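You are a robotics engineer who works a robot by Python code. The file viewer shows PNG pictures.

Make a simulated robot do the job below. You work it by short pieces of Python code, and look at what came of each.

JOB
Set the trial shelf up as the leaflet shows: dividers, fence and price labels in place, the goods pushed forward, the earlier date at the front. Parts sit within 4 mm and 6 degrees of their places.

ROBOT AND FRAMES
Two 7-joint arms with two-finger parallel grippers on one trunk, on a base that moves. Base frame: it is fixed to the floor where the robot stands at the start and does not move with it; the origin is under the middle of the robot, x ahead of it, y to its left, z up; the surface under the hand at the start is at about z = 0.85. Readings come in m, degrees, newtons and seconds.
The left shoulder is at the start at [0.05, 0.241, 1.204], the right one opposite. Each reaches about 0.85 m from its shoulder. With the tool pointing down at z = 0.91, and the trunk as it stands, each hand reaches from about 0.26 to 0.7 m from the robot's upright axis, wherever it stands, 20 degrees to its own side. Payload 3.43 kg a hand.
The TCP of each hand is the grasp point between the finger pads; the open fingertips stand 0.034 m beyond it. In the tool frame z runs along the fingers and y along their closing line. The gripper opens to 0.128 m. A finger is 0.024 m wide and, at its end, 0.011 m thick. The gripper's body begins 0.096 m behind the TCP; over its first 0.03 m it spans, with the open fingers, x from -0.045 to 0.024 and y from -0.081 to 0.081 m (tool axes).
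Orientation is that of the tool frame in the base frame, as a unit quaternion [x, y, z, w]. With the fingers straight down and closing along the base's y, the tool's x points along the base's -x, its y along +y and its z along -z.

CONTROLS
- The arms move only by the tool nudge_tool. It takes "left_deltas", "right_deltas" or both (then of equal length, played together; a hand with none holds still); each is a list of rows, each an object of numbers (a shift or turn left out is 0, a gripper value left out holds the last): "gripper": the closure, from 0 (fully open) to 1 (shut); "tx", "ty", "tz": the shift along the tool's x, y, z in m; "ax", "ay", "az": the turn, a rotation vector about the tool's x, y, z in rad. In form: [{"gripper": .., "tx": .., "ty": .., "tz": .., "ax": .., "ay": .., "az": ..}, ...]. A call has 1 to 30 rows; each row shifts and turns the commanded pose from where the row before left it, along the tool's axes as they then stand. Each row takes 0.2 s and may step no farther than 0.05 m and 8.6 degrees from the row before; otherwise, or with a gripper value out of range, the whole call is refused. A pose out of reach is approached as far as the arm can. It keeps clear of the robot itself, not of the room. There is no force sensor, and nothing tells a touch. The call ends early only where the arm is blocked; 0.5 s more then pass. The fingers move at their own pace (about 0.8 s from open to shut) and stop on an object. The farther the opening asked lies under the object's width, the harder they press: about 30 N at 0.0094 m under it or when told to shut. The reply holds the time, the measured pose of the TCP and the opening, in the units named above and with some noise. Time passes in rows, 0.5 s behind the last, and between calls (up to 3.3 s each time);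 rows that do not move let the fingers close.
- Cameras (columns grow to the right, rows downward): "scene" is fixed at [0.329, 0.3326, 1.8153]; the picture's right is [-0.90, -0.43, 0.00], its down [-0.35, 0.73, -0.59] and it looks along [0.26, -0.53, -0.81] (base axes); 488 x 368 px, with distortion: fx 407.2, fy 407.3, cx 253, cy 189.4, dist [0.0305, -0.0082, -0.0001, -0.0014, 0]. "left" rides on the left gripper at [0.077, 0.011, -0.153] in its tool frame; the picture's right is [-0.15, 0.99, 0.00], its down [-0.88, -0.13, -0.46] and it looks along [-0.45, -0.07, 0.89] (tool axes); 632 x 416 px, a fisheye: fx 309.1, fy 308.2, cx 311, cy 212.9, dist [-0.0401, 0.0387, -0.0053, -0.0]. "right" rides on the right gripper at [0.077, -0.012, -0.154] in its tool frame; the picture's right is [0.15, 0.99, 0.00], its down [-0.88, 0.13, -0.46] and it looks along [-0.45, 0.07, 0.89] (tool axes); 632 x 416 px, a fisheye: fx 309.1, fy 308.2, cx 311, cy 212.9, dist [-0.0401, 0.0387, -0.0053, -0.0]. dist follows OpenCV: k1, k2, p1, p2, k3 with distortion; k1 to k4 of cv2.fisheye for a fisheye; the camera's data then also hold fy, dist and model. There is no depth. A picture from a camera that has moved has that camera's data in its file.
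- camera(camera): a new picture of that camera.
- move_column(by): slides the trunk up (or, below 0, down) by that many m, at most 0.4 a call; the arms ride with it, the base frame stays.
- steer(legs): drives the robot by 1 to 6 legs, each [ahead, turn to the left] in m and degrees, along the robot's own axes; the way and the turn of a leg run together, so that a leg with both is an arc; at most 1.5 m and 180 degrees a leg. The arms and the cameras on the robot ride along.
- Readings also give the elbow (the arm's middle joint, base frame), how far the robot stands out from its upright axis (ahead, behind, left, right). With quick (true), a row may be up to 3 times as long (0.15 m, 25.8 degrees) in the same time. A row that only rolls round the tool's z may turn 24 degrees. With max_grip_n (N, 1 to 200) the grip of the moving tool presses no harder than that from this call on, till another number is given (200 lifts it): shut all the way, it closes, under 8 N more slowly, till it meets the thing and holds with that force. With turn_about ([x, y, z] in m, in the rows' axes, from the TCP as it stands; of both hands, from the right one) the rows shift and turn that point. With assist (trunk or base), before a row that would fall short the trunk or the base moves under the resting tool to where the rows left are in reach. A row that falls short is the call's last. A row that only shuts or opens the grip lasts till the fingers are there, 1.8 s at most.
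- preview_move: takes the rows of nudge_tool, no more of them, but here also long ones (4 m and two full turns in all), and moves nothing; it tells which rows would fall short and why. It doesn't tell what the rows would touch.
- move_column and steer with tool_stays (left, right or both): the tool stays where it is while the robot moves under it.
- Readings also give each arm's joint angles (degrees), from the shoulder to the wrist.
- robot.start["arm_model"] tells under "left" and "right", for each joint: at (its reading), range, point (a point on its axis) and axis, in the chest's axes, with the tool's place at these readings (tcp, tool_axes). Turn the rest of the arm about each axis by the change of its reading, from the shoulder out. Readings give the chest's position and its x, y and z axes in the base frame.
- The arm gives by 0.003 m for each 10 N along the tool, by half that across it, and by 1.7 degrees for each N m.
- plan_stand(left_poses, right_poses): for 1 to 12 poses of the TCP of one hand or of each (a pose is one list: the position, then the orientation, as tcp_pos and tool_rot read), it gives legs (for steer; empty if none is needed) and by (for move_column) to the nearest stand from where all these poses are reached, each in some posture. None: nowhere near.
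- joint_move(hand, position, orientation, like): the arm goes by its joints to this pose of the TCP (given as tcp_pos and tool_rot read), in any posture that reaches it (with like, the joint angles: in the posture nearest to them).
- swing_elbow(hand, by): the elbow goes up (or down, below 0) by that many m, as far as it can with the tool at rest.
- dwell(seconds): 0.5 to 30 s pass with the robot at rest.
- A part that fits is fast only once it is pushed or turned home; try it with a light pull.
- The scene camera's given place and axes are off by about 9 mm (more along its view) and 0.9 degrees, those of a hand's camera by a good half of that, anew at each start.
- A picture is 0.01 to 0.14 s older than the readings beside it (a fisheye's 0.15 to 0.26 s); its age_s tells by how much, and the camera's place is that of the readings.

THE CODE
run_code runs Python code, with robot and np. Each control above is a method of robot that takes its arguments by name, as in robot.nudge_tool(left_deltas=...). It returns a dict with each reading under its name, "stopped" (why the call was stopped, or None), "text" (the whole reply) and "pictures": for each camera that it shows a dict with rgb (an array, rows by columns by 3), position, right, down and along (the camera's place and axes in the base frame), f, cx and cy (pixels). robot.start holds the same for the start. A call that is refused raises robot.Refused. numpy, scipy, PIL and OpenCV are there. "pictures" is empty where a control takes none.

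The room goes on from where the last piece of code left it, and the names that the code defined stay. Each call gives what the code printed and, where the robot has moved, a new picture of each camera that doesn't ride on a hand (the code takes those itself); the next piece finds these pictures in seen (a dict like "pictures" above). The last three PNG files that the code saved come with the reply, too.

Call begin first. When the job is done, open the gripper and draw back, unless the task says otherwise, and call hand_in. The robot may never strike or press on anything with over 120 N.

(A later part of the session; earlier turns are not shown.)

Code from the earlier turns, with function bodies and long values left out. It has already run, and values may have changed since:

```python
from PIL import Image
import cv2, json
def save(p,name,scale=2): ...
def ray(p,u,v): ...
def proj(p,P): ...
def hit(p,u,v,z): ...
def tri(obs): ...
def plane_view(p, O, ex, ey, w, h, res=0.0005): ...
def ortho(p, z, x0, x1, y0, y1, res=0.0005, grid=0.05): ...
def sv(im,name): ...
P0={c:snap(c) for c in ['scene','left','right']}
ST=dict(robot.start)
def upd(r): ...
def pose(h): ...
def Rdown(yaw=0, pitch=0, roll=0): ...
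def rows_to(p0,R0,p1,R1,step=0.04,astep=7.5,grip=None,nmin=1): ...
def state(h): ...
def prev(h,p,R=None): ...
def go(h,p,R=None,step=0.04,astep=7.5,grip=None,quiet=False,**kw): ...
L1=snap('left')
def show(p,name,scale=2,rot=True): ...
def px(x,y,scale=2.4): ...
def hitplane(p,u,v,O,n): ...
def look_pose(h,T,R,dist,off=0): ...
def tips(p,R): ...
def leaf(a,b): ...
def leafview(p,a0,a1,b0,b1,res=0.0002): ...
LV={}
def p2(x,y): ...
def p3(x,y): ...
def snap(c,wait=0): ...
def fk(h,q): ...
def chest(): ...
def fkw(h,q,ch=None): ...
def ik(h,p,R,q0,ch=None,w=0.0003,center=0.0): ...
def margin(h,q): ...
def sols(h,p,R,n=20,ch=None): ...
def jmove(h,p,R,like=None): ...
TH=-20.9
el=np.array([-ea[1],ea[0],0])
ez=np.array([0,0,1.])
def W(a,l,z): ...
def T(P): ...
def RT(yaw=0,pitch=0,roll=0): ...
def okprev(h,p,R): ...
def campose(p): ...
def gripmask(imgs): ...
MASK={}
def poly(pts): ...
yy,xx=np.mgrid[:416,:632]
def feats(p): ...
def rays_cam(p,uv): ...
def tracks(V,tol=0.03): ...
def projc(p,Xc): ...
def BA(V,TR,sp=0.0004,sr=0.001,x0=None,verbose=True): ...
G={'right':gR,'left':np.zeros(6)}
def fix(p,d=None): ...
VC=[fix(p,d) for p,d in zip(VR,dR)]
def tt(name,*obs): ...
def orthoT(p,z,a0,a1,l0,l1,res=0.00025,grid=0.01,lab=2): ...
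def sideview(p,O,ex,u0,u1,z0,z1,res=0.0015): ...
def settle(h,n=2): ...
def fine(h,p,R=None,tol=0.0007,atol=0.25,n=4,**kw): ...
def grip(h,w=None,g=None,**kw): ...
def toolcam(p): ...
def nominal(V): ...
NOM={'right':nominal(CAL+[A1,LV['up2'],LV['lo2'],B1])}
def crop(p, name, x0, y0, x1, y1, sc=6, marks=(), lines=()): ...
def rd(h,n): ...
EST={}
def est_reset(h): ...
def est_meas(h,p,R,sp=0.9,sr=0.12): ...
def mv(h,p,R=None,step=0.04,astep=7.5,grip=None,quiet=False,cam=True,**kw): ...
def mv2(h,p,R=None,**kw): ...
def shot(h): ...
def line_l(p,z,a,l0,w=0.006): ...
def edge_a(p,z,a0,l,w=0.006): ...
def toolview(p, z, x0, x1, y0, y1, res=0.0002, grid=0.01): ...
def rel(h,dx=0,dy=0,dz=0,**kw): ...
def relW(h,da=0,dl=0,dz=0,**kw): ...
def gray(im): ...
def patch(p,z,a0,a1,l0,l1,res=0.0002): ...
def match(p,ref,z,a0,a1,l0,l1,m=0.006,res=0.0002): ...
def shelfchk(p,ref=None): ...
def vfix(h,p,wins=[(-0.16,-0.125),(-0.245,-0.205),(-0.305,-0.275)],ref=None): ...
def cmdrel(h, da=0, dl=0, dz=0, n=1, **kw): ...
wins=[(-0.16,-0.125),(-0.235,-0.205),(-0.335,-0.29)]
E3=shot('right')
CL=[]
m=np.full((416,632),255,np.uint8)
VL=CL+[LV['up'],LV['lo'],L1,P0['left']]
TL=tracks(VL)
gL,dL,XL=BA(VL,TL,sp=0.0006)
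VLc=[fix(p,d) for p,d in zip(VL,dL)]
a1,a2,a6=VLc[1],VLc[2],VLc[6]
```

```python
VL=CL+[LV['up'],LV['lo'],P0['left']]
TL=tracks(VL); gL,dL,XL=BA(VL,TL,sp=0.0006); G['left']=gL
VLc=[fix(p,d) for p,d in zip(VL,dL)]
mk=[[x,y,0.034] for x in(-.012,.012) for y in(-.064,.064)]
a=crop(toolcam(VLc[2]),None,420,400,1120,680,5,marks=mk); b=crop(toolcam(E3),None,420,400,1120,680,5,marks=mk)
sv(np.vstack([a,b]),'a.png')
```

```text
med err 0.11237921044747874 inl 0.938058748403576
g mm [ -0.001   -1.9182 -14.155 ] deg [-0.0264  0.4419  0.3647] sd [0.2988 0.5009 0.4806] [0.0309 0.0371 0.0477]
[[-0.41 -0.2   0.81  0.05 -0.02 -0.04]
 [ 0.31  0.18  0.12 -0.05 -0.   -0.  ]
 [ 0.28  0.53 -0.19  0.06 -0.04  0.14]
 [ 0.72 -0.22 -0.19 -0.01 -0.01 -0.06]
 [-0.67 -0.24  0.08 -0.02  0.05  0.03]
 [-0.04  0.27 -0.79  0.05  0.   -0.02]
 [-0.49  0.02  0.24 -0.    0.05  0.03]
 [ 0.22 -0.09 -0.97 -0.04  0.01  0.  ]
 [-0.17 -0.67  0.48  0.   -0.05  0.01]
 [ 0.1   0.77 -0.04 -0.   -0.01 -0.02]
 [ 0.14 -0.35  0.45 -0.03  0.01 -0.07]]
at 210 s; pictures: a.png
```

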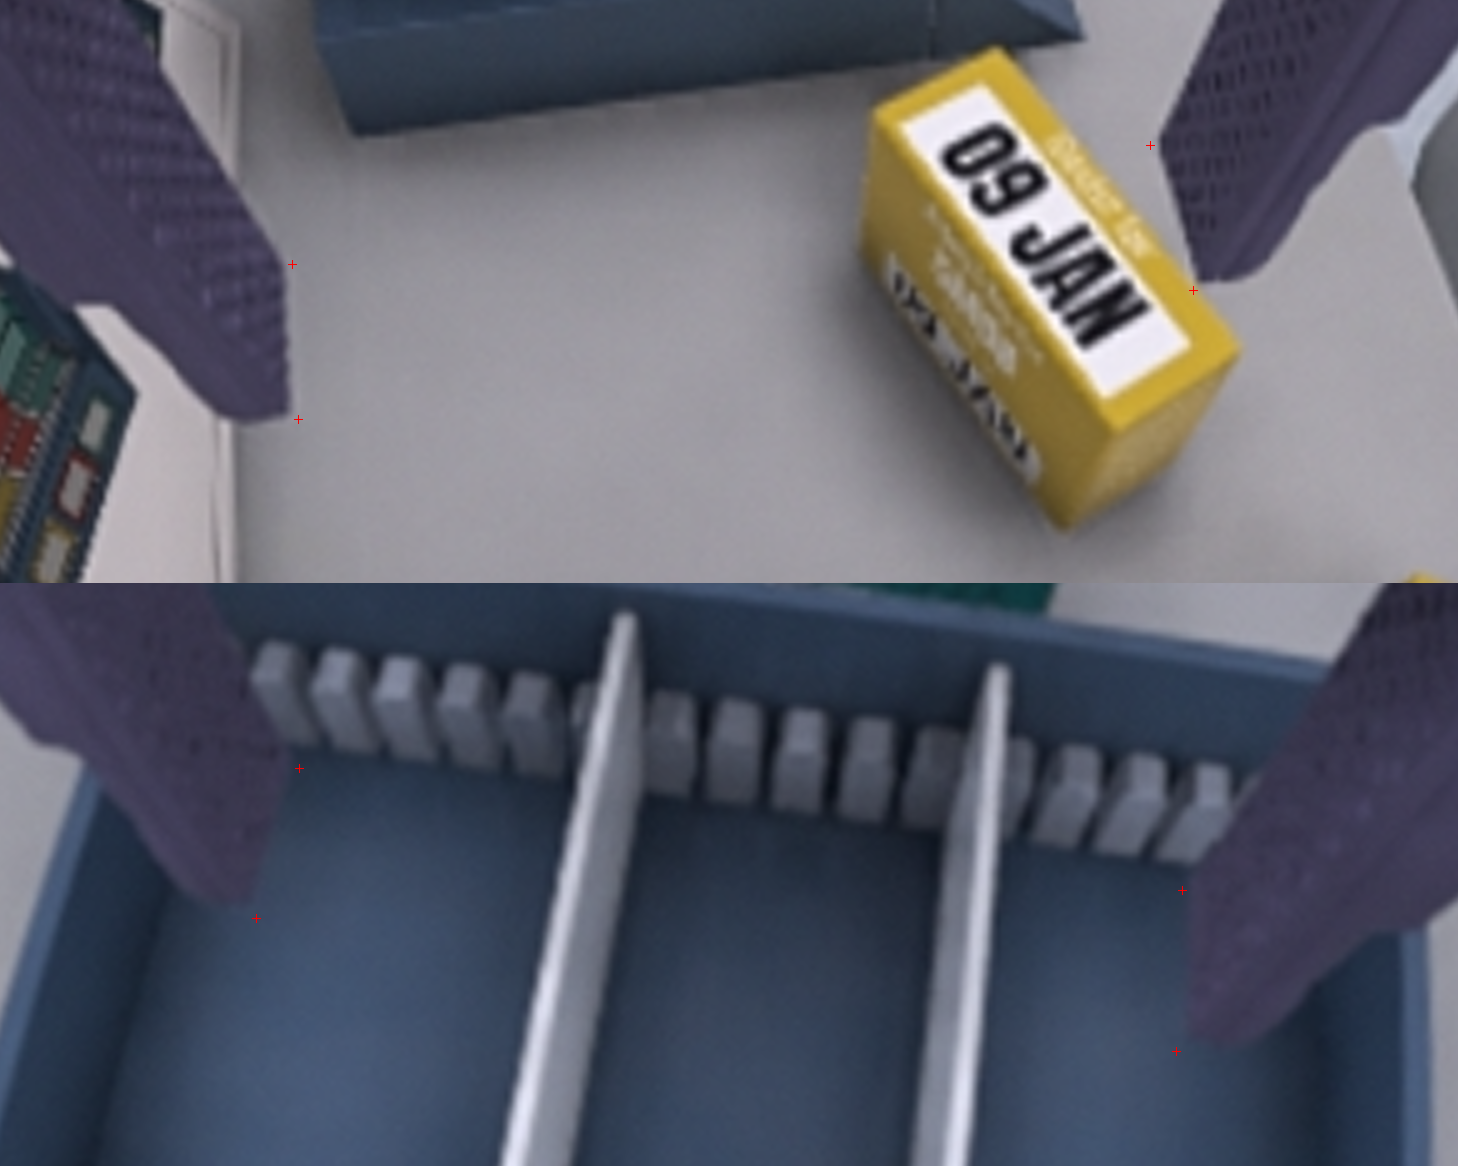

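```python
a1,a2,a6=VLc[1],VLc[2],VLc[6]
for n,o in dict(hipR=[(a2,1228,325),(a1,1417,458)],hipL=[(a2,1478,612),(a6,100,668)],vent=[(a2,1310,577),(a1,1400,735),(a6,250,830)],waistR=[(a2,1290,245),(a1,1487,395)],bolt=[(a2,1353,272),(4,100,410)]).items():
    X=tt(n,*o); print('   base',X)
for p,xy in [(a2,(1200,820)),(a1,(1240,500)),(a6,(430,700)),(VC[9],(500,925)),(VC[5],(300,760)),(VC[4],(200,690))]: print('edge',T(hit(p,*px(*xy),0.852)))
print(ST['stands out'],ST['robot x, y, heading'],ST['chest position'],ST['trunk travel left (down, up)'])
r=robot.plan_stand(right_poses=[list(W(0.695,-0.556,0.93))+list(RT(-90).as_quat()),list(W(0.452,-0.218,0.97))+list(RT(-90).as_quat())]); print(r['text'])
r=robot.plan_stand(right_poses=[list(W(0.893,0.072,0.888))+list(RT(90).as_quat())]); print(r['text'])
r=robot.plan_stand(left_poses=[list(W(0.893,0.072,0.888))+list(RT(90).as_quat())]); print(r['text'])
```

```text
hipR [ 0.0909 -0.1419  0.8234] res [1.5 1.4]
   base [ 0.0343 -0.165   0.8234]
hipL [-0.0072  0.1633  0.8378] res [2.3 2.4]
   base [0.0515 0.1551 0.8378]
vent [0.0313 0.0586 0.699 ] res [4.3 3.  7.4]
   base [0.0501 0.0436 0.699 ]
waistR [ 0.1119 -0.1112  0.9413] res [3.1 2.9]
   base [ 0.0648 -0.1438  0.9413]
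bolt [ 0.1548 -0.0267  0.9994] res [1.4 1. ]
   base [ 0.1351 -0.0802  0.9994]
edge [0.3115 0.2156 0.852 ]
edge [0.3099 0.0039 0.852 ]
edge [0.3094 0.1243 0.852 ]
edge [ 0.3043 -0.1188  0.852 ]
edge [ 0.3065 -0.361   0.852 ]
edge [ 0.3194 -0.1635  0.852 ]
[0.571, 0.28, 0.294, 0.734] [-0.0006, -0.0015, 0.1] [-0.0002, 0.0008, 1.206] [-0.379, 0.022]
legs: [[0.0, -90.0], [0.3, 0.0], [0.0, 90.0]]
by: 0.0
legs: [[0.0, -45.0], [0.1061, 0.0], [0.0, 105.0]]
by: -0.1
legs: [[0.0, 26.6], [0.1677, 0.0], [0.0, -116.6]]
by: -0.2
at 210 s; pictures: scene
```

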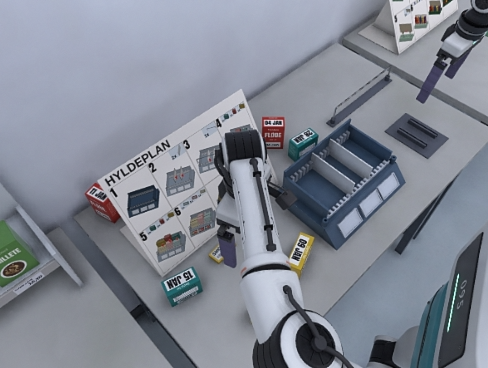

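```python
def base(): 
    x,y,hd=ST['robot x, y, heading']; c=T(np.array(ST['chest position'])); A=np.array(ST['chest axes'])
    print('base a,l',T(np.array([x,y,0]))[:2],'head',round(hd-TH,2),'chest',c,'chest head',round(np.degrees(np.arctan2(A[0,1],A[0,0]))-TH,2),'out',ST['stands out']); return c[0],c[1],np.degrees(np.arctan2(A[0,1],A[0,0]))-TH
def steer(legs,**kw):
    r=upd(robot.steer(legs=[[float(a),float(b)] for a,b in legs],**kw))
    if r['stopped']: print('STOPPED',r['text'])
    upd(robot.dwell(seconds=0.5)); est_reset('left'); est_reset('right'); return base()
mv('left',[0.42,0.2,1.12],Rdown(0,10),quiet=True)
mv('right',[0.4,-0.3,1.12],Rdown(0,10),quiet=True)
a,l,hd=base()
a,l,hd=steer([[0,-90-hd]])
a,l,hd=steer([[0.22,0]])
a,l,hd=steer([[0,-hd]])
```

```text
base a,l [-0.     -0.0016] head 21.0 chest [-0.0002 -0.0007  1.2098] chest head 20.9 out [0.446, 0.28, 0.526, 0.584]
base a,l [-0.0003  0.0006] head -89.6 chest [-0.0001 -0.0008  1.2098] chest head -89.45 out [0.446, 0.28, 0.526, 0.584]
base a,l [-0.001  -0.2211] head -89.0 chest [ 0.0031 -0.2219  1.2101] chest head -89.12 out [0.446, 0.28, 0.526, 0.584]
base a,l [ 0.0049 -0.2233] head 1.0 chest [ 0.0031 -0.2216  1.2101] chest head 0.76 out [0.447, 0.28, 0.526, 0.584]
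at 228 s; pictures: scene
```

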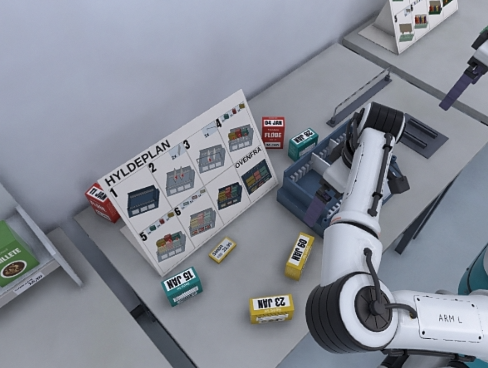

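```python
a,l,hd=steer([[0.14,0]])
state('right'); state('left')
mv('left',W(0.52,0.08,1.1),RT(0,5))
mv2('right',W(0.53,-0.25,1.06),RT()); F0=shot('right'); shelfchk(F0,E3)
print([match(F0,E3,0.913,0.453,0.472,*w) for w in wins])
for w in [(-0.16,-0.125),(-0.25,-0.205),(-0.32,-0.285)]: print(match(F0,E3,0.932,0.592,0.607,*w))
show(F0,'a.png',2)
```

```text
base a,l [ 0.1474 -0.22  ] head 0.9 chest [ 0.1451 -0.2214  1.2111] chest head 0.87 out [0.447, 0.28, 0.526, 0.584]
right pos [ 0.3308 -0.6754  1.1198] z [ 0.1625 -0.0651 -0.9846] y [ 0.3425  0.9395 -0.0056] w 0.1281 j [89.7, 64.9, -61.0, 118.9, 95.7, -109.5, 53.7] elb [0.0675, -0.8087, 1.2201]
left pos [ 0.5199 -0.2136  1.1183] z [ 0.1638 -0.0574 -0.9848] y [0.3437 0.9391 0.0025] w 0.1281 j [125.6, 48.6, -104.9, 115.3, 107.0, -87.3, 64.0] elb [0.4336, 0.0942, 1.3329]
left est [0.52   0.0782 1.101 ] err [ 0.  -1.8  1. ] [-0.01 -0.07 -0.03] read [-0.  -1.7  1.6] w 0.1281
right est [ 0.5299 -0.2499  1.0599] err [-0.1  0.1 -0.1] [-0.07 -0.1  -0.03] read [0.1 0.5 0.4] w 0.1281
 l -0.16 -0.125 front [-0.4   0.4   0.99] rear [0.6  0.4  0.79]
 l -0.245 -0.205 front [-0.4   0.2   0.99] rear [0.2  0.2  0.93]
 l -0.305 -0.275 front [-0.4   0.4   0.99] rear [0.   0.2  0.95]
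[array([-0.4 ,  0.4 ,  0.99]), array([-0.4 ,  0.2 ,  0.99]), array([-0.4 ,  0.6 ,  0.98])]
[ 0.6  -0.2   0.76]
[-0.6 -0.2  0.9]
[-0.8   0.2   0.95]
at 235 s; pictures: scene, a.png
```

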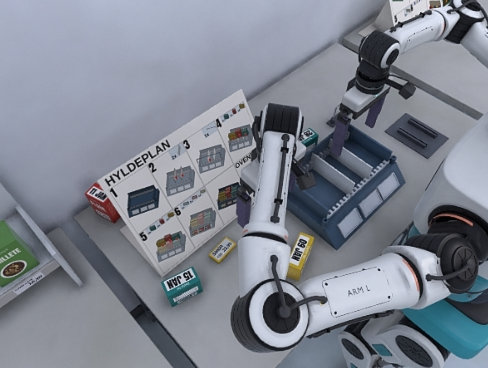

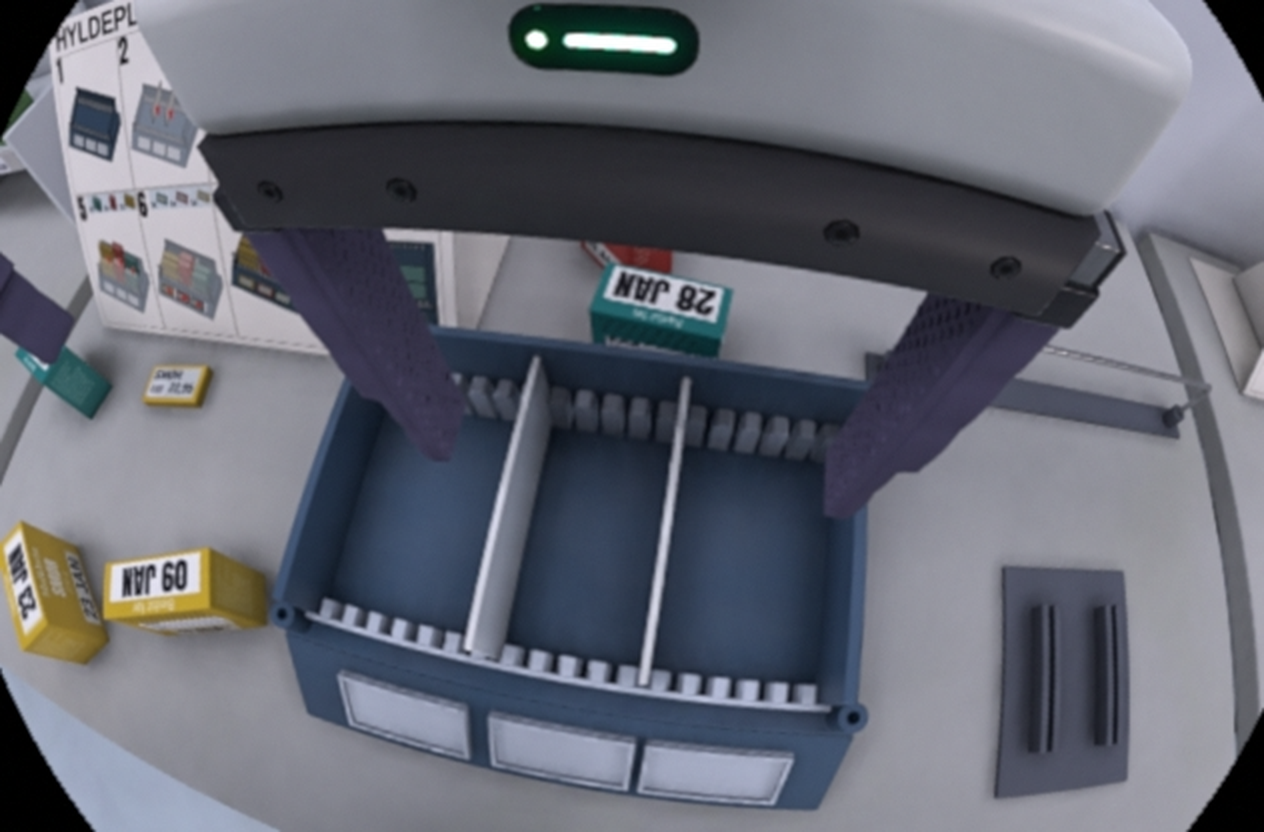

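```python
FV=[]
for a,l,z,yw,pt in [(0.62,-0.55,1.05,0,15),(0.70,-0.45,1.02,0,0),(0.70,-0.66,1.02,0,0),(0.695,-0.60,1.0,90,0)]:
    if okprev('right',W(a,l,z),RT(yw,pt)):
        mv2('right',W(a,l,z),RT(yw,pt)); FV.append(shot('right')); print(ST['right_joint angles'])
show(FV[0],'a.png',2.4)
sv(np.vstack([orthoT(p,0.918,0.675,0.715,-0.725,-0.39) for p in FV]),'b.png')
def frontview(p,a,l0,l1,z0,z1,res=0.00025,grid=0.01):
    im=plane_view(p,W(a,l1,z1),-el,-ez,l1-l0,z1-z0,res).copy()
    for i in range(int(np.ceil(z0/grid)),int(z1/grid)+1):
        r=int(round((z1-i*grid)/res)); cv2.putText(im,'%d'%round(i*grid*1000),(2,r+4),0,0.4,(255,0,0),1)
        for j in range(int(np.ceil(l0/grid)),int(l1/grid)+1):
            cv2.circle(im,(int(round((l1-j*grid)/res)),r),1,(255,0,0),-1)
    for j in range(int(np.ceil(l0/grid)),int(l1/grid)+1):
        if j%2==0: cv2.putText(im,'%d'%round(j*grid*1000),(int(round((l1-j*grid)/res))-16,12),0,0.4,(255,0,0),1)
    return im
sv(np.vstack([frontview(p,0.695,-0.725,-0.39,0.845,0.93) for p in [FV[0],VC[10],VC[1]]]),'c.png')
```

```text
right est [ 0.6203 -0.5503  1.0498] err [ 0.3 -0.3 -0.2] [-0.1  -0.01  0.01] read [ 1.3 -0.8  0. ] w 0.1281
[91.2, 68.3, -78.4, 111.0, 84.5, -90.9, 42.9]
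right est [ 0.7006 -0.4497  1.0195] err [ 0.6  0.3 -0.5] [ 0.12 -0.01  0.01] read [ 1.7  1.3 -1.1] w 0.1281
[89.9, 36.6, -80.9, 76.0, 87.9, -98.7, 40.2]
right est [ 0.6999 -0.6597  1.0207] err [-0.1  0.3  0.7] [ 0.06 -0.17  0.03] read [0.  1.3 1.9] w 0.1281
[90.2, 53.3, -81.1, 63.3, 86.1, -97.8, 10.6]
right est [ 0.6956 -0.6002  0.9997] err [ 0.6 -0.2 -0.3] [-0.03  0.06  0.06] read [ 1.3  0.4 -1.5] w 0.1281
[86.2, 51.2, -79.0, 71.9, 85.1, -97.0, -69.1]
at 249 s; pictures: scene, a.png, b.png, c.png
```

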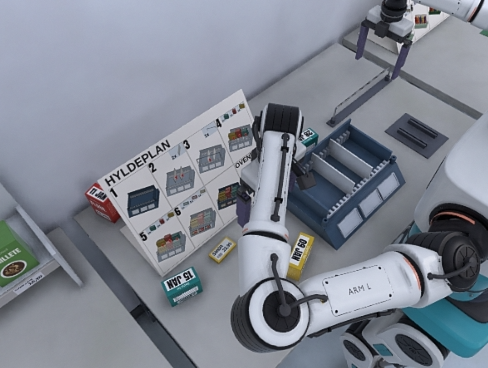

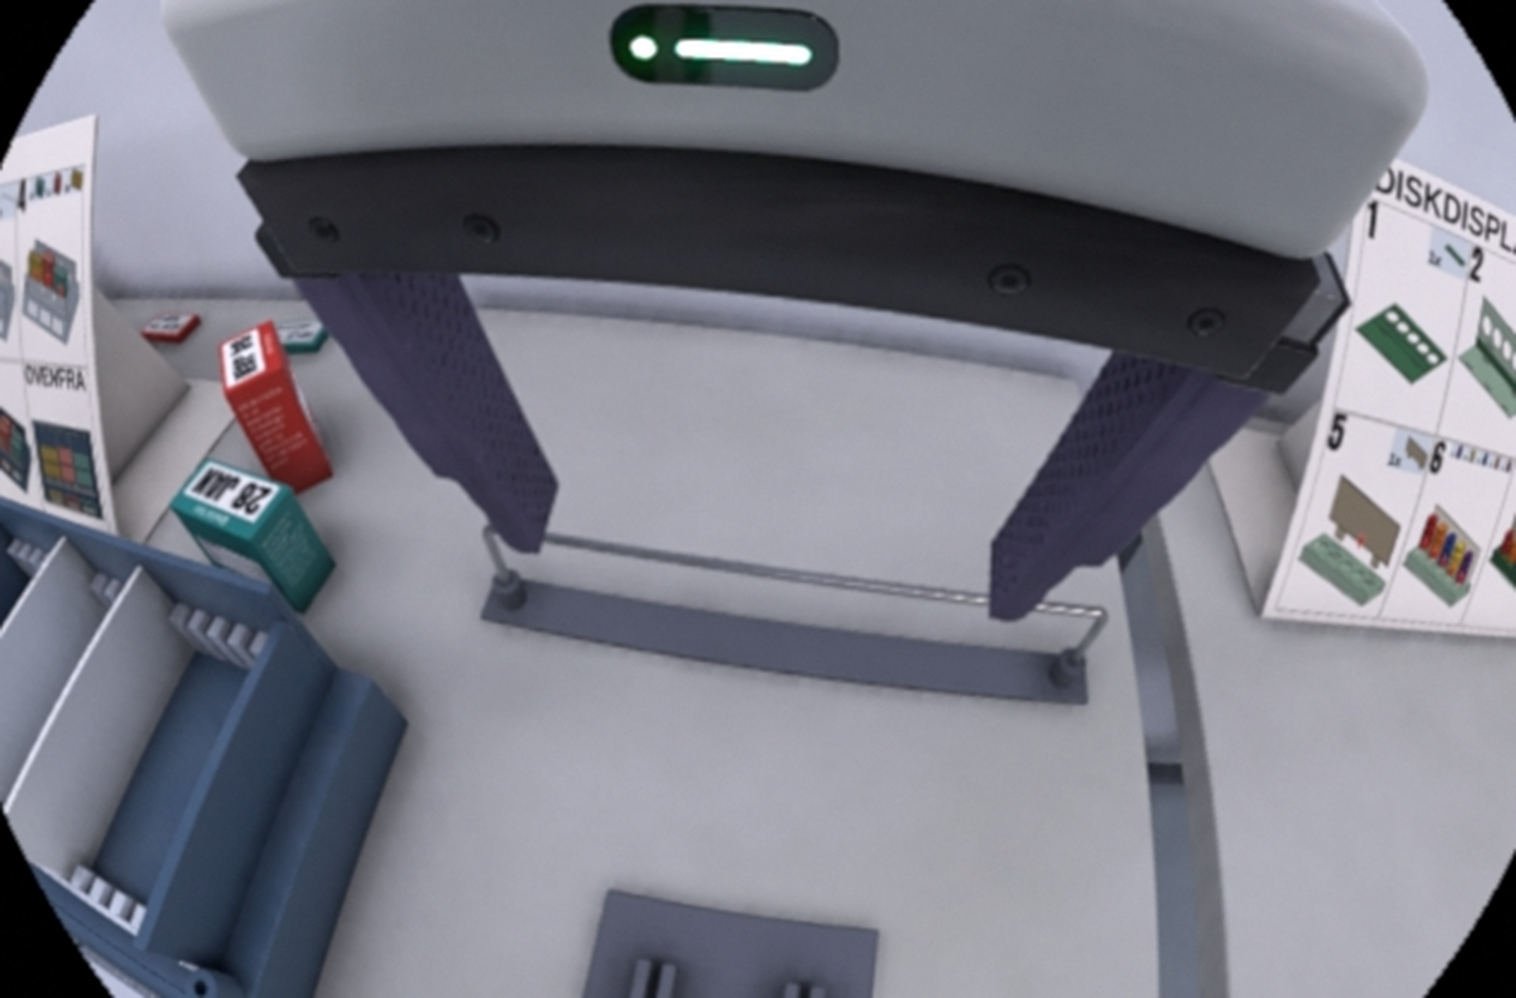

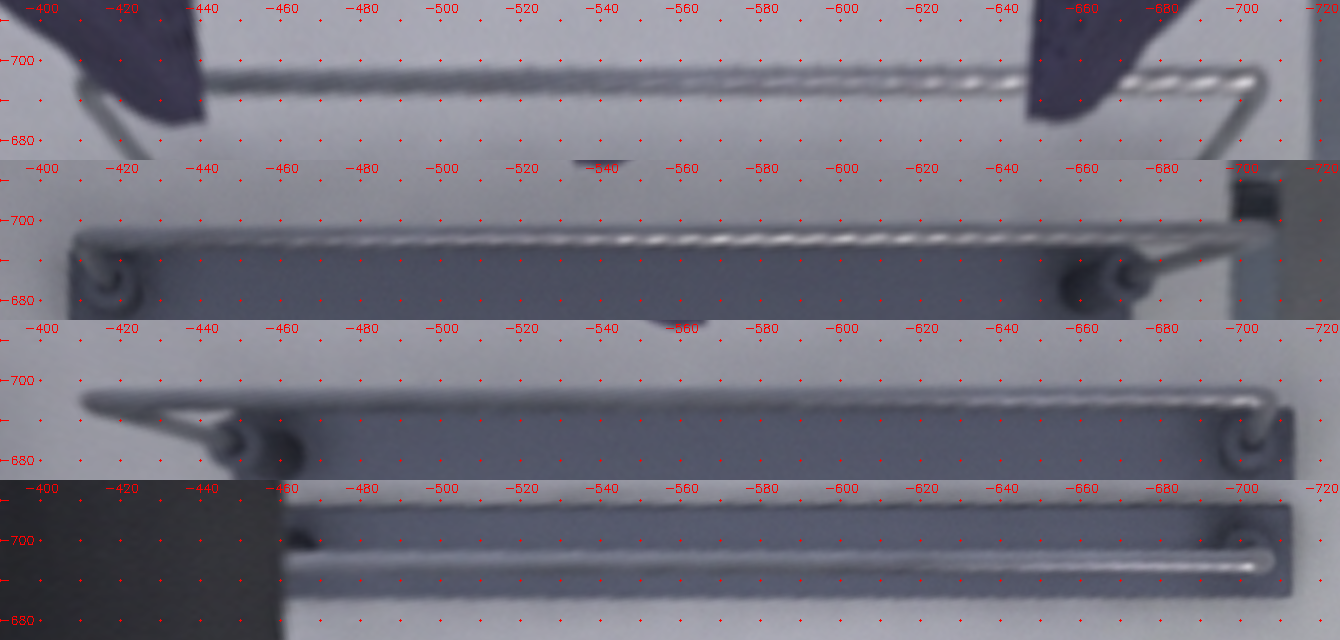

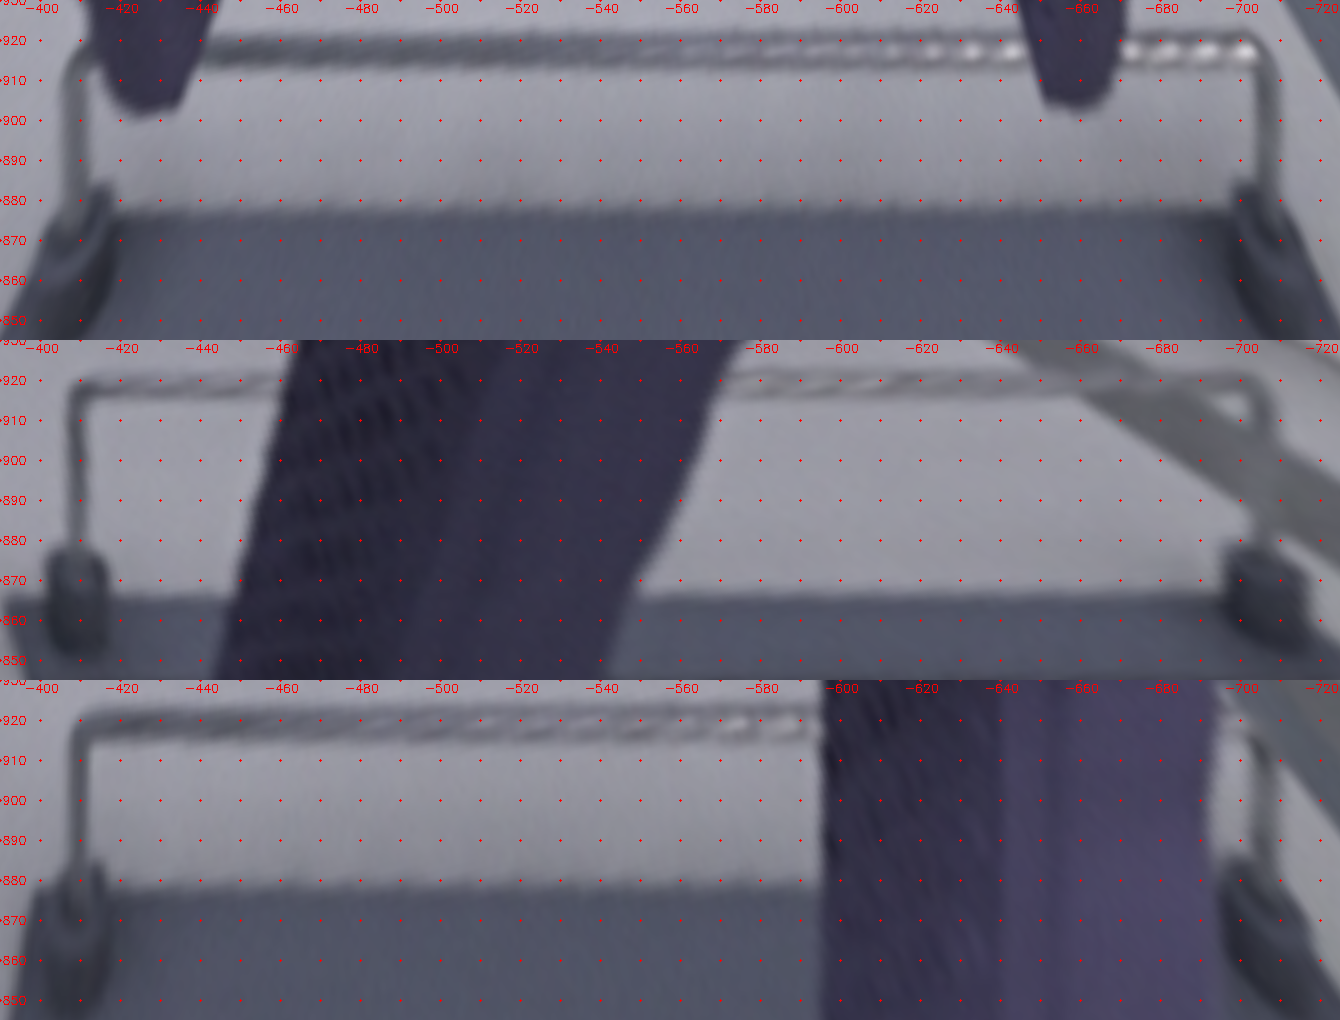

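```python
grip('right',w=0.03)
mv2('right',W(0.695,-0.579,0.975),RT(90),step=0.02)
mv('right',W(0.695,-0.579,0.934),RT(90),step=0.012); F1=shot('right')
sv(toolview(F1,0.016,-0.08,0.145,-0.03,0.03),'a.png'); show(F1,'b.png',2)
```

```text
grip 0.03 
right est [ 0.6951 -0.5792  0.9749] err [ 0.1 -0.2 -0.1] [ 0.02 -0.1  -0.01] read [0.6 0.3 0.3] w 0.03
right est [ 0.695  -0.5786  0.9337] err [-0.   0.4 -0.3] [-0.06  0.13 -0.02] read [ 0.5  1.2 -0.9] w 0.03
at 254 s; pictures: scene, a.png, b.png
```

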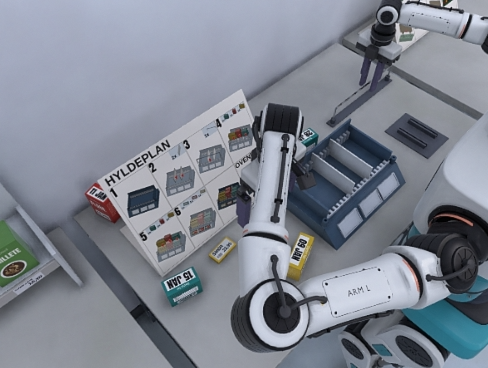

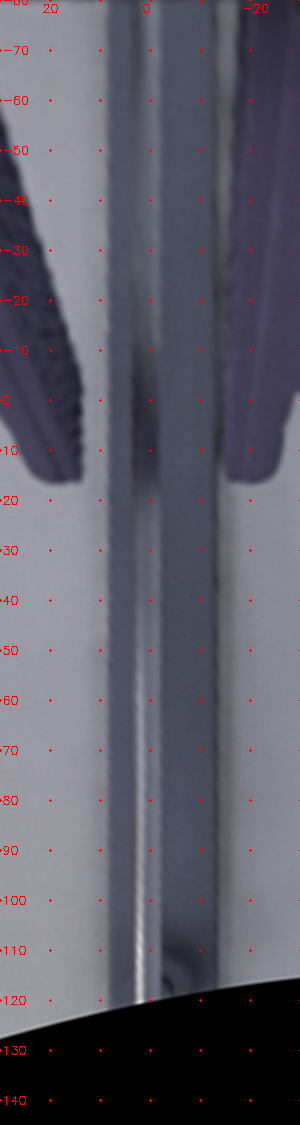

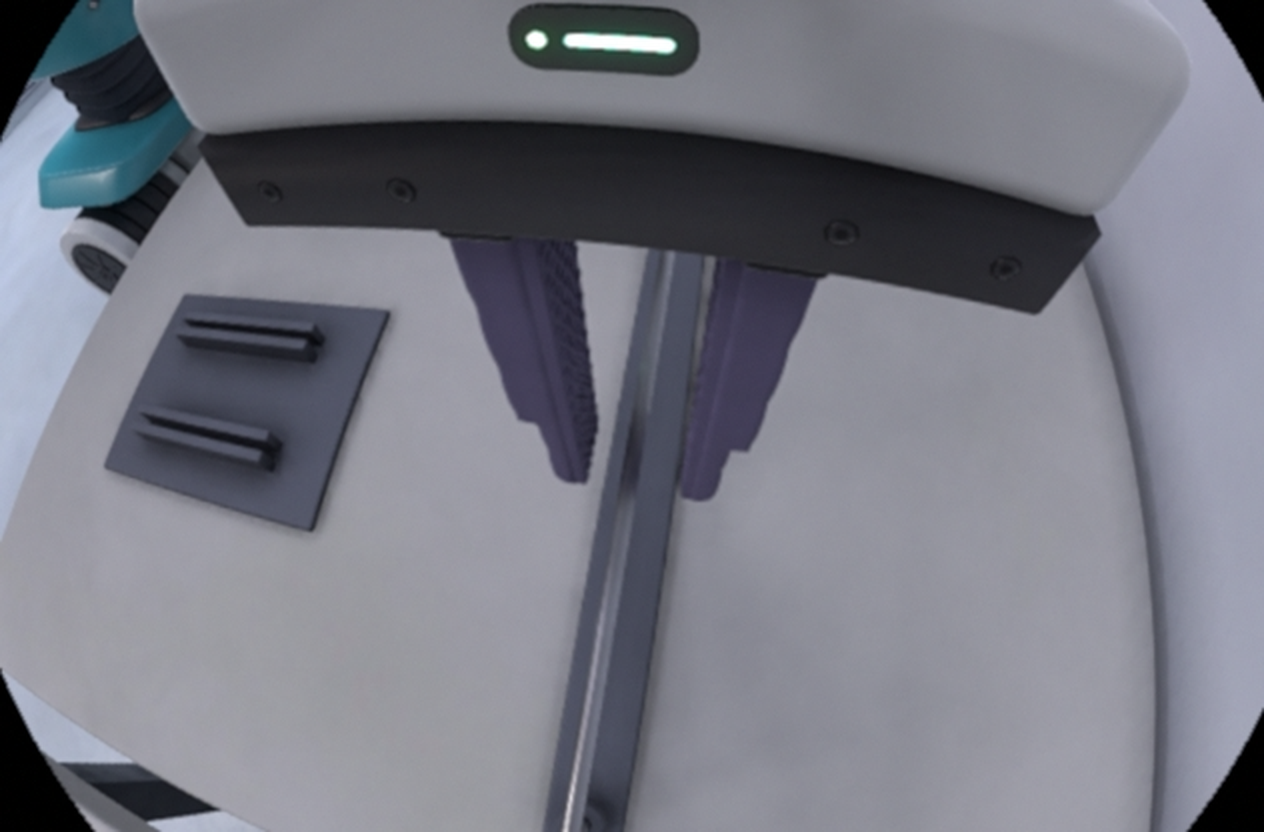

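```python
rel('right',dy=0.0006)
grip('right',g=1,max_grip_n=40); F2=shot('right'); FG=EST['right'][0].copy()
relW('right',dz=0.012,step=0.003)
relW('right',dz=0.02,step=0.005); F3=shot('right')
relW('right',dz=0.05,step=0.01); F4=shot('right')
sv(np.hstack([toolview(p,0.016,-0.02,0.13,-0.03,0.03) for p in (F2,F3,F4)]),'a.png')
s=snap('scene'); Image.fromarray(np.asarray(s['rgb']).astype(np.uint8)).crop((300,0,450,150)).resize((1050,1050),Image.LANCZOS).save('b.png')
```

```text
right est [ 0.6946 -0.5785  0.9336] err [ 0.2  0.1 -0.1] [-0.02  0.04 -0.01] read [ 1.   0.7 -0.5] w 0.03
grip 0.0045 
right est [ 0.6945 -0.5784  0.9456] err [-0.1  0.1 -0. ] [-0.01  0.01 -0.01] read [-0.5  1.2 -0.8] w 0.0045
right est [ 0.6946 -0.5781  0.9659] err [0.1 0.3 0.3] [-0.01 -0.04 -0.01] read [0.8 2.  0.7] w 0.0045
right est [ 0.6948 -0.5782  1.0155] err [ 0.2 -0.  -0.4] [-0.04 -0.01  0.04] read [ 0.8  0.7 -0.2] w 0.0045
at 262 s; pictures: scene, a.png, b.png
```

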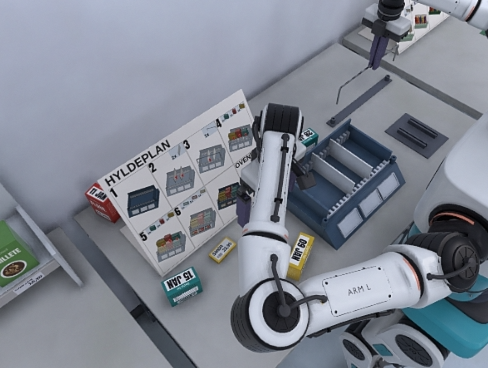

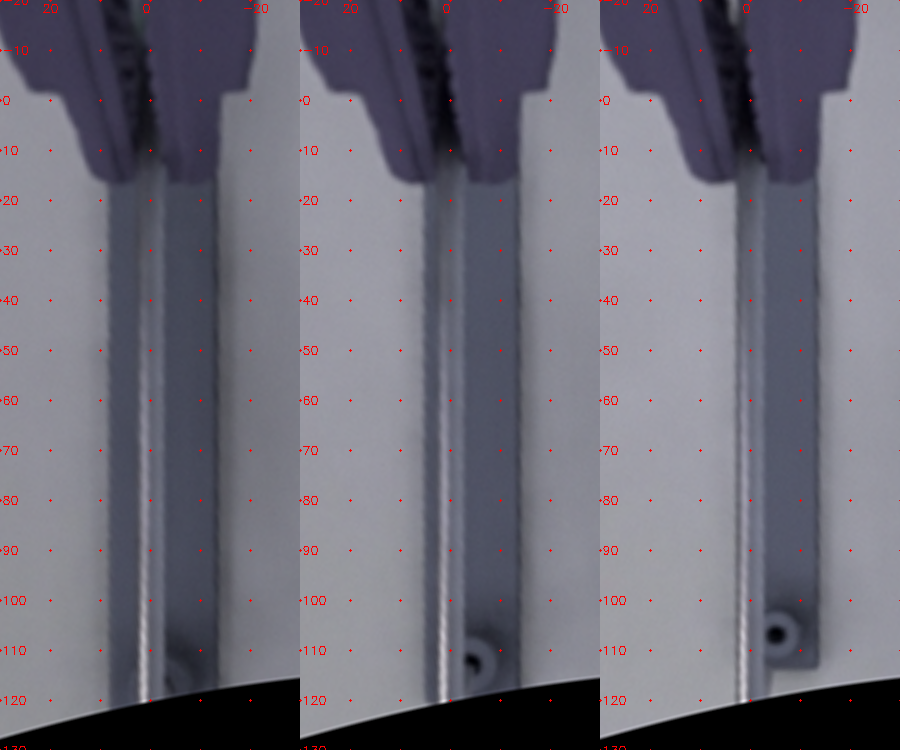

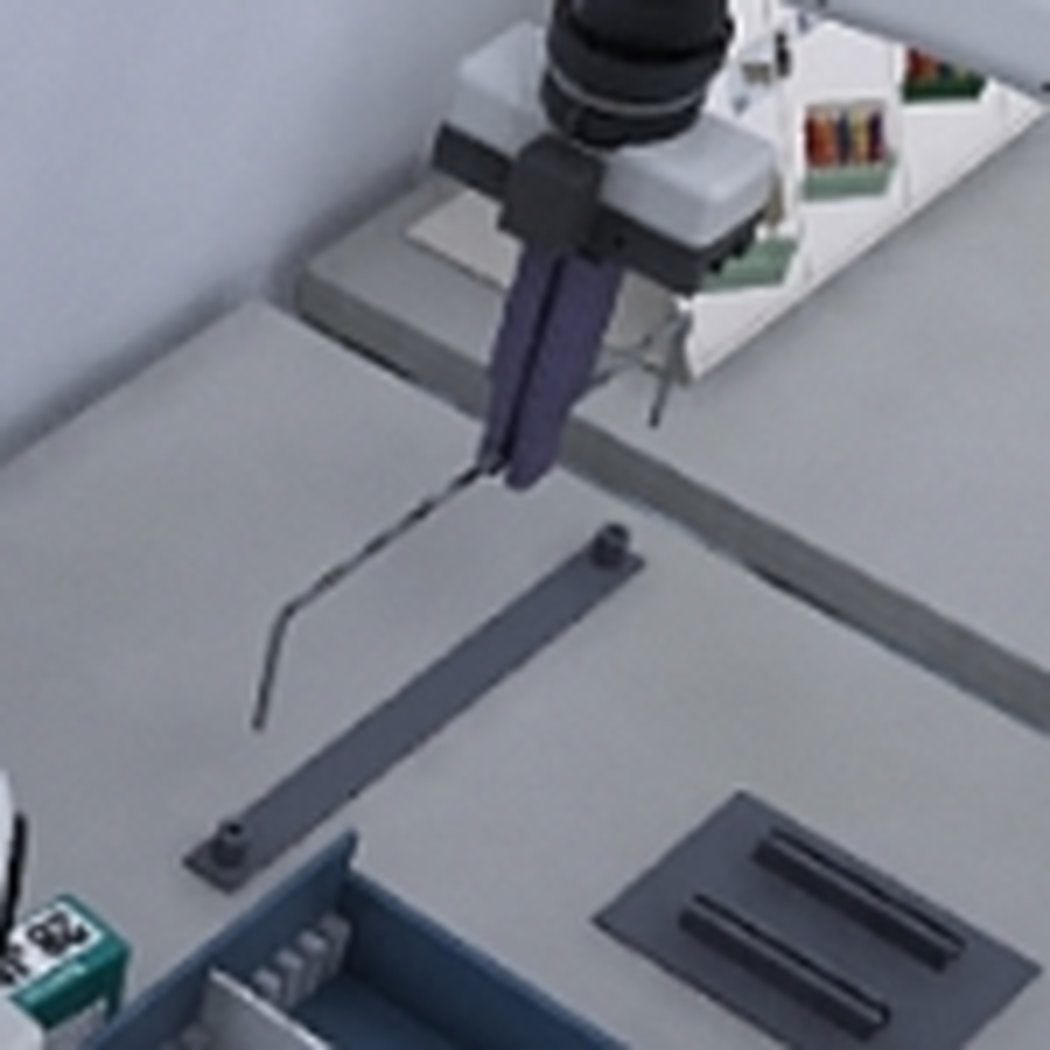

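```python
relW('right',dz=0.05,step=0.015)
print(okprev('right',W(0.4517,-0.2385,1.065),RT(90)))
mv('right',W(0.4517,-0.45,1.065),RT(90),step=0.02,quiet=True)
mv2('right',W(0.4517,-0.2385,1.065),RT(90),step=0.02); print(ST['right_joint angles'])
mv2('right',W(0.4517,-0.2385,1.012),RT(90),step=0.01); F5=shot('right')
ok=okprev('left',W(0.45,0.02,1.06),RT(-90,20))
if ok:
    mv('left',W(0.45,0.04,1.08),RT(-90,20),quiet=True); mv2('left',W(0.45,0.0,1.0),RT(-90,22),step=0.02); G1=shot('left'); show(G1,'a.png',2.4); print(ST['left_joint angles'])
show(F5,'b.png',2.4)
```

```text
right est [ 0.6949 -0.5779  1.0653] err [ 0.1  0.3 -0.2] [-0.02  0.03 -0.04] read [ 0.1  1.5 -0.1] w 0.0045
True
right est [ 0.4515 -0.2378  1.065 ] err [-0.2  0.7  0. ] [-0.02 -0.09 -0.05] read [-0.6  2.6  0.6] w 0.0045
[98.6, 17.5, -79.9, 117.9, 103.1, -97.2, 13.0]
right est [ 0.452  -0.2383  1.0121] err [0.3 0.2 0.1] [0.05 0.07 0.07] read [0.6 1.  0.2] w 0.0045
left est [0.4501 0.0006 0.9997] err [ 0.1  0.6 -0.3] [-0.03  0.1   0.12] read [-0.1  1.9  0. ] w 0.1281
[110.9, 79.0, -108.7, 135.4, 107.4, -70.7, -37.4]
at 281 s; pictures: scene, a.png, b.png
```

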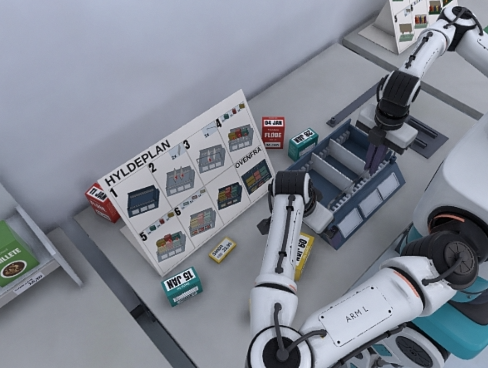

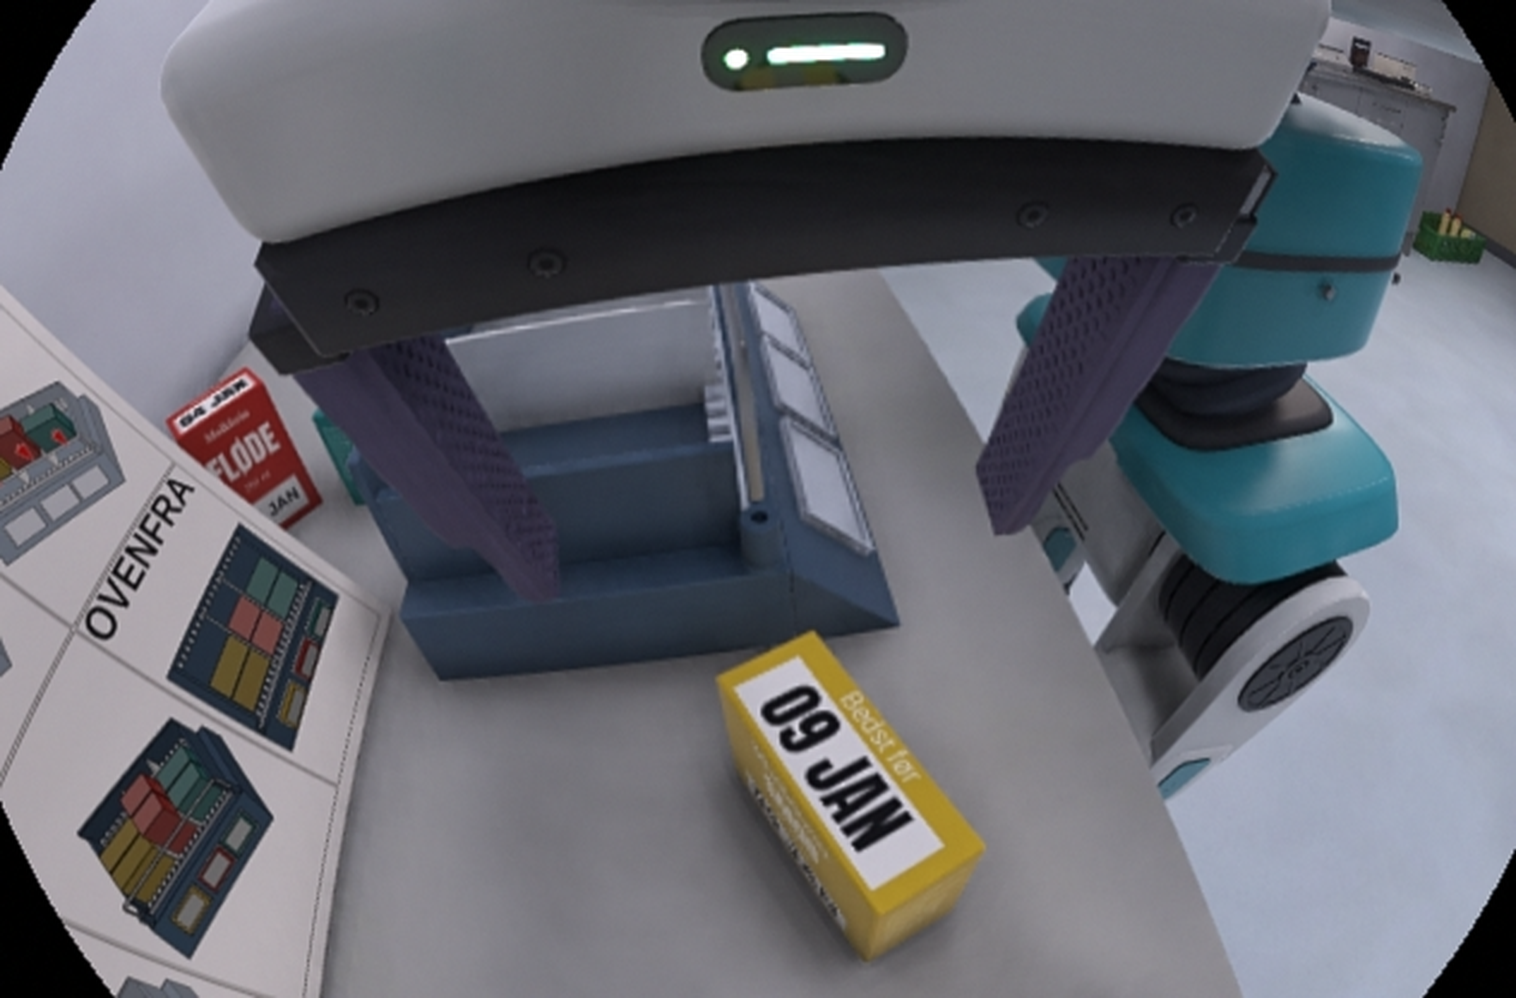

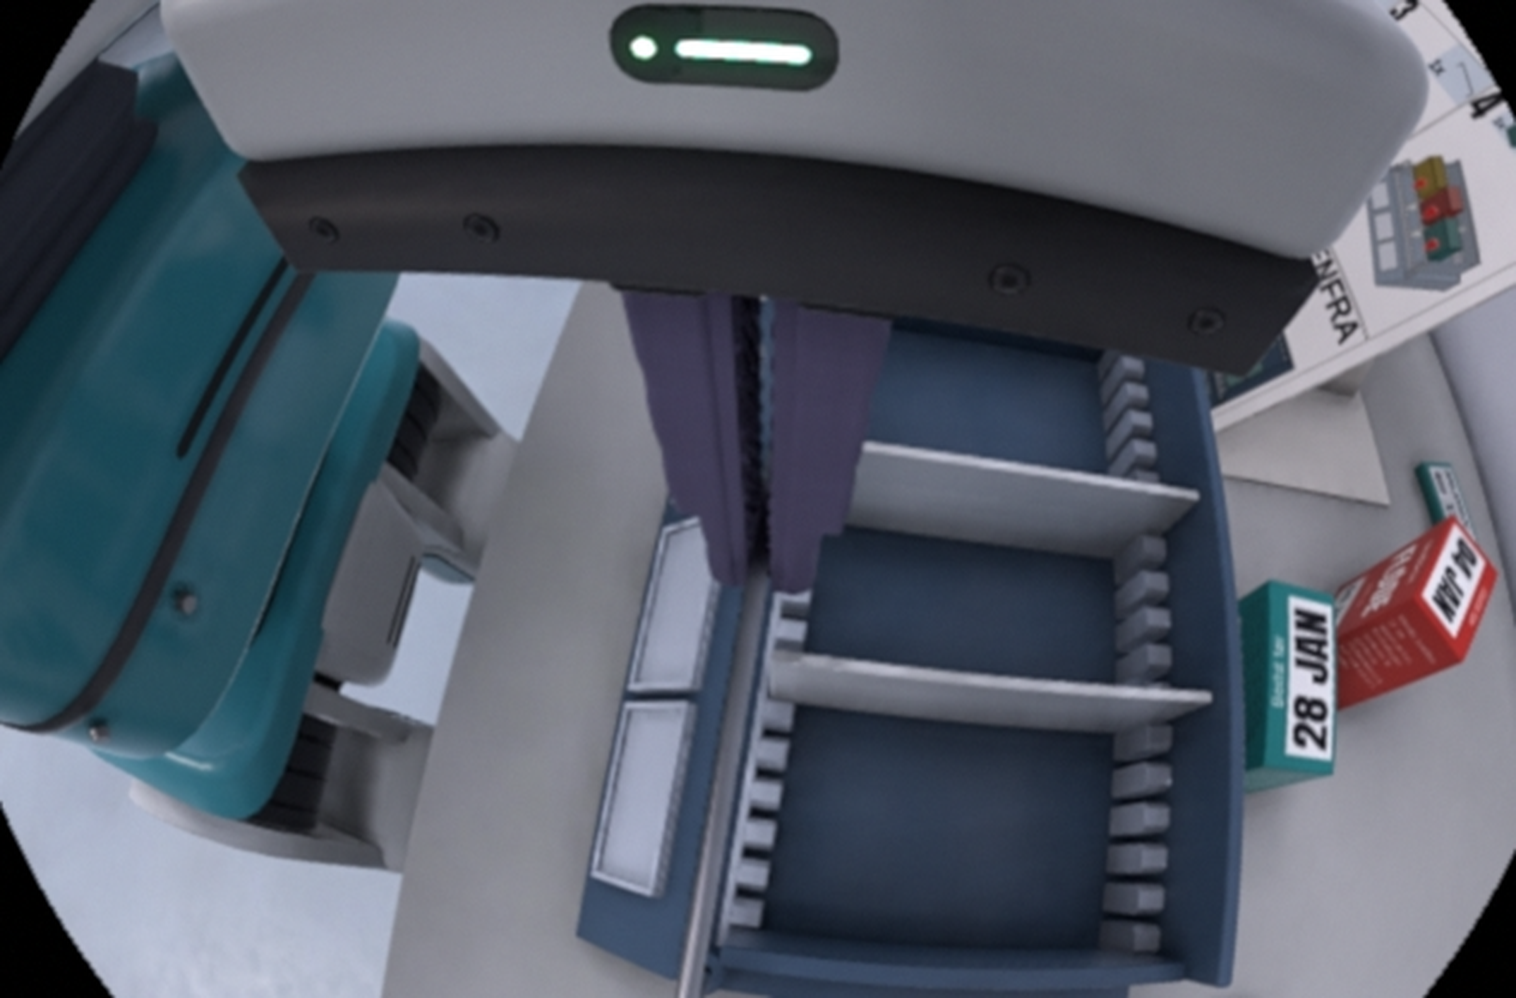

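```python
def planev(p,C,ex,ey,hw,hh,res=0.0001,grid=0.005):
    im=plane_view(p,np.asarray(C)-ex*hw-ey*hh,ex,ey,2*hw,2*hh,res).copy()
    H,Wd=im.shape[:2]; g=int(round(grid/res))
    for r in range(H//2%g,H,g):
        for c in range(Wd//2%g,Wd,g): cv2.circle(im,(c,r),1,(255,0,0),-1)
    cv2.drawMarker(im,(Wd//2,H//2),(255,255,0),cv2.MARKER_CROSS,12,1); return im
SL=W(0.4517,-0.0687,0.923); SR=W(0.4517,-0.3672,0.923)
def legview(p,S):
    d=S-p['position']; d[2]=0; d/=np.linalg.norm(d); ex=np.cross(d,ez)
    print('view right dir',T(ex)); return planev(p,S+ez*0.02,ex,-ez,0.02,0.04)
if okprev('left',W(0.54,-0.01,1.02),RT(-140,20)):
    mv2('left',W(0.54,-0.01,1.02),RT(-140,20),step=0.02); G2=shot('left'); show(G2,'a.png',2.4); print(ST['left_joint angles'])
sv(np.hstack([legview(G1,SL),legview(G2,SL),legview(G2,SR)]),'b.png')
sv(np.hstack([orthoT(F5,0.923,0.43,0.475,-0.385,-0.32,0.0001,0.005,1),orthoT(F5,0.913,0.43,0.475,-0.385,-0.32,0.0001,0.005,1)]),'c.png')
```

```text
left est [ 0.5398 -0.0097  1.0198] err [-0.2  0.3 -0.2] [-0.04 -0.07  0.01] read [-1.   0.1 -0.7] w 0.1281
[107.0, 51.5, -104.9, 102.8, 119.8, -86.8, -92.6]
view right dir [-0.9986  0.0523  0.    ]
view right dir [-0.564   0.8257  0.    ]
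view right dir [-0.9084  0.4181  0.    ]
at 286 s; pictures: scene, a.png, b.png, c.png
```

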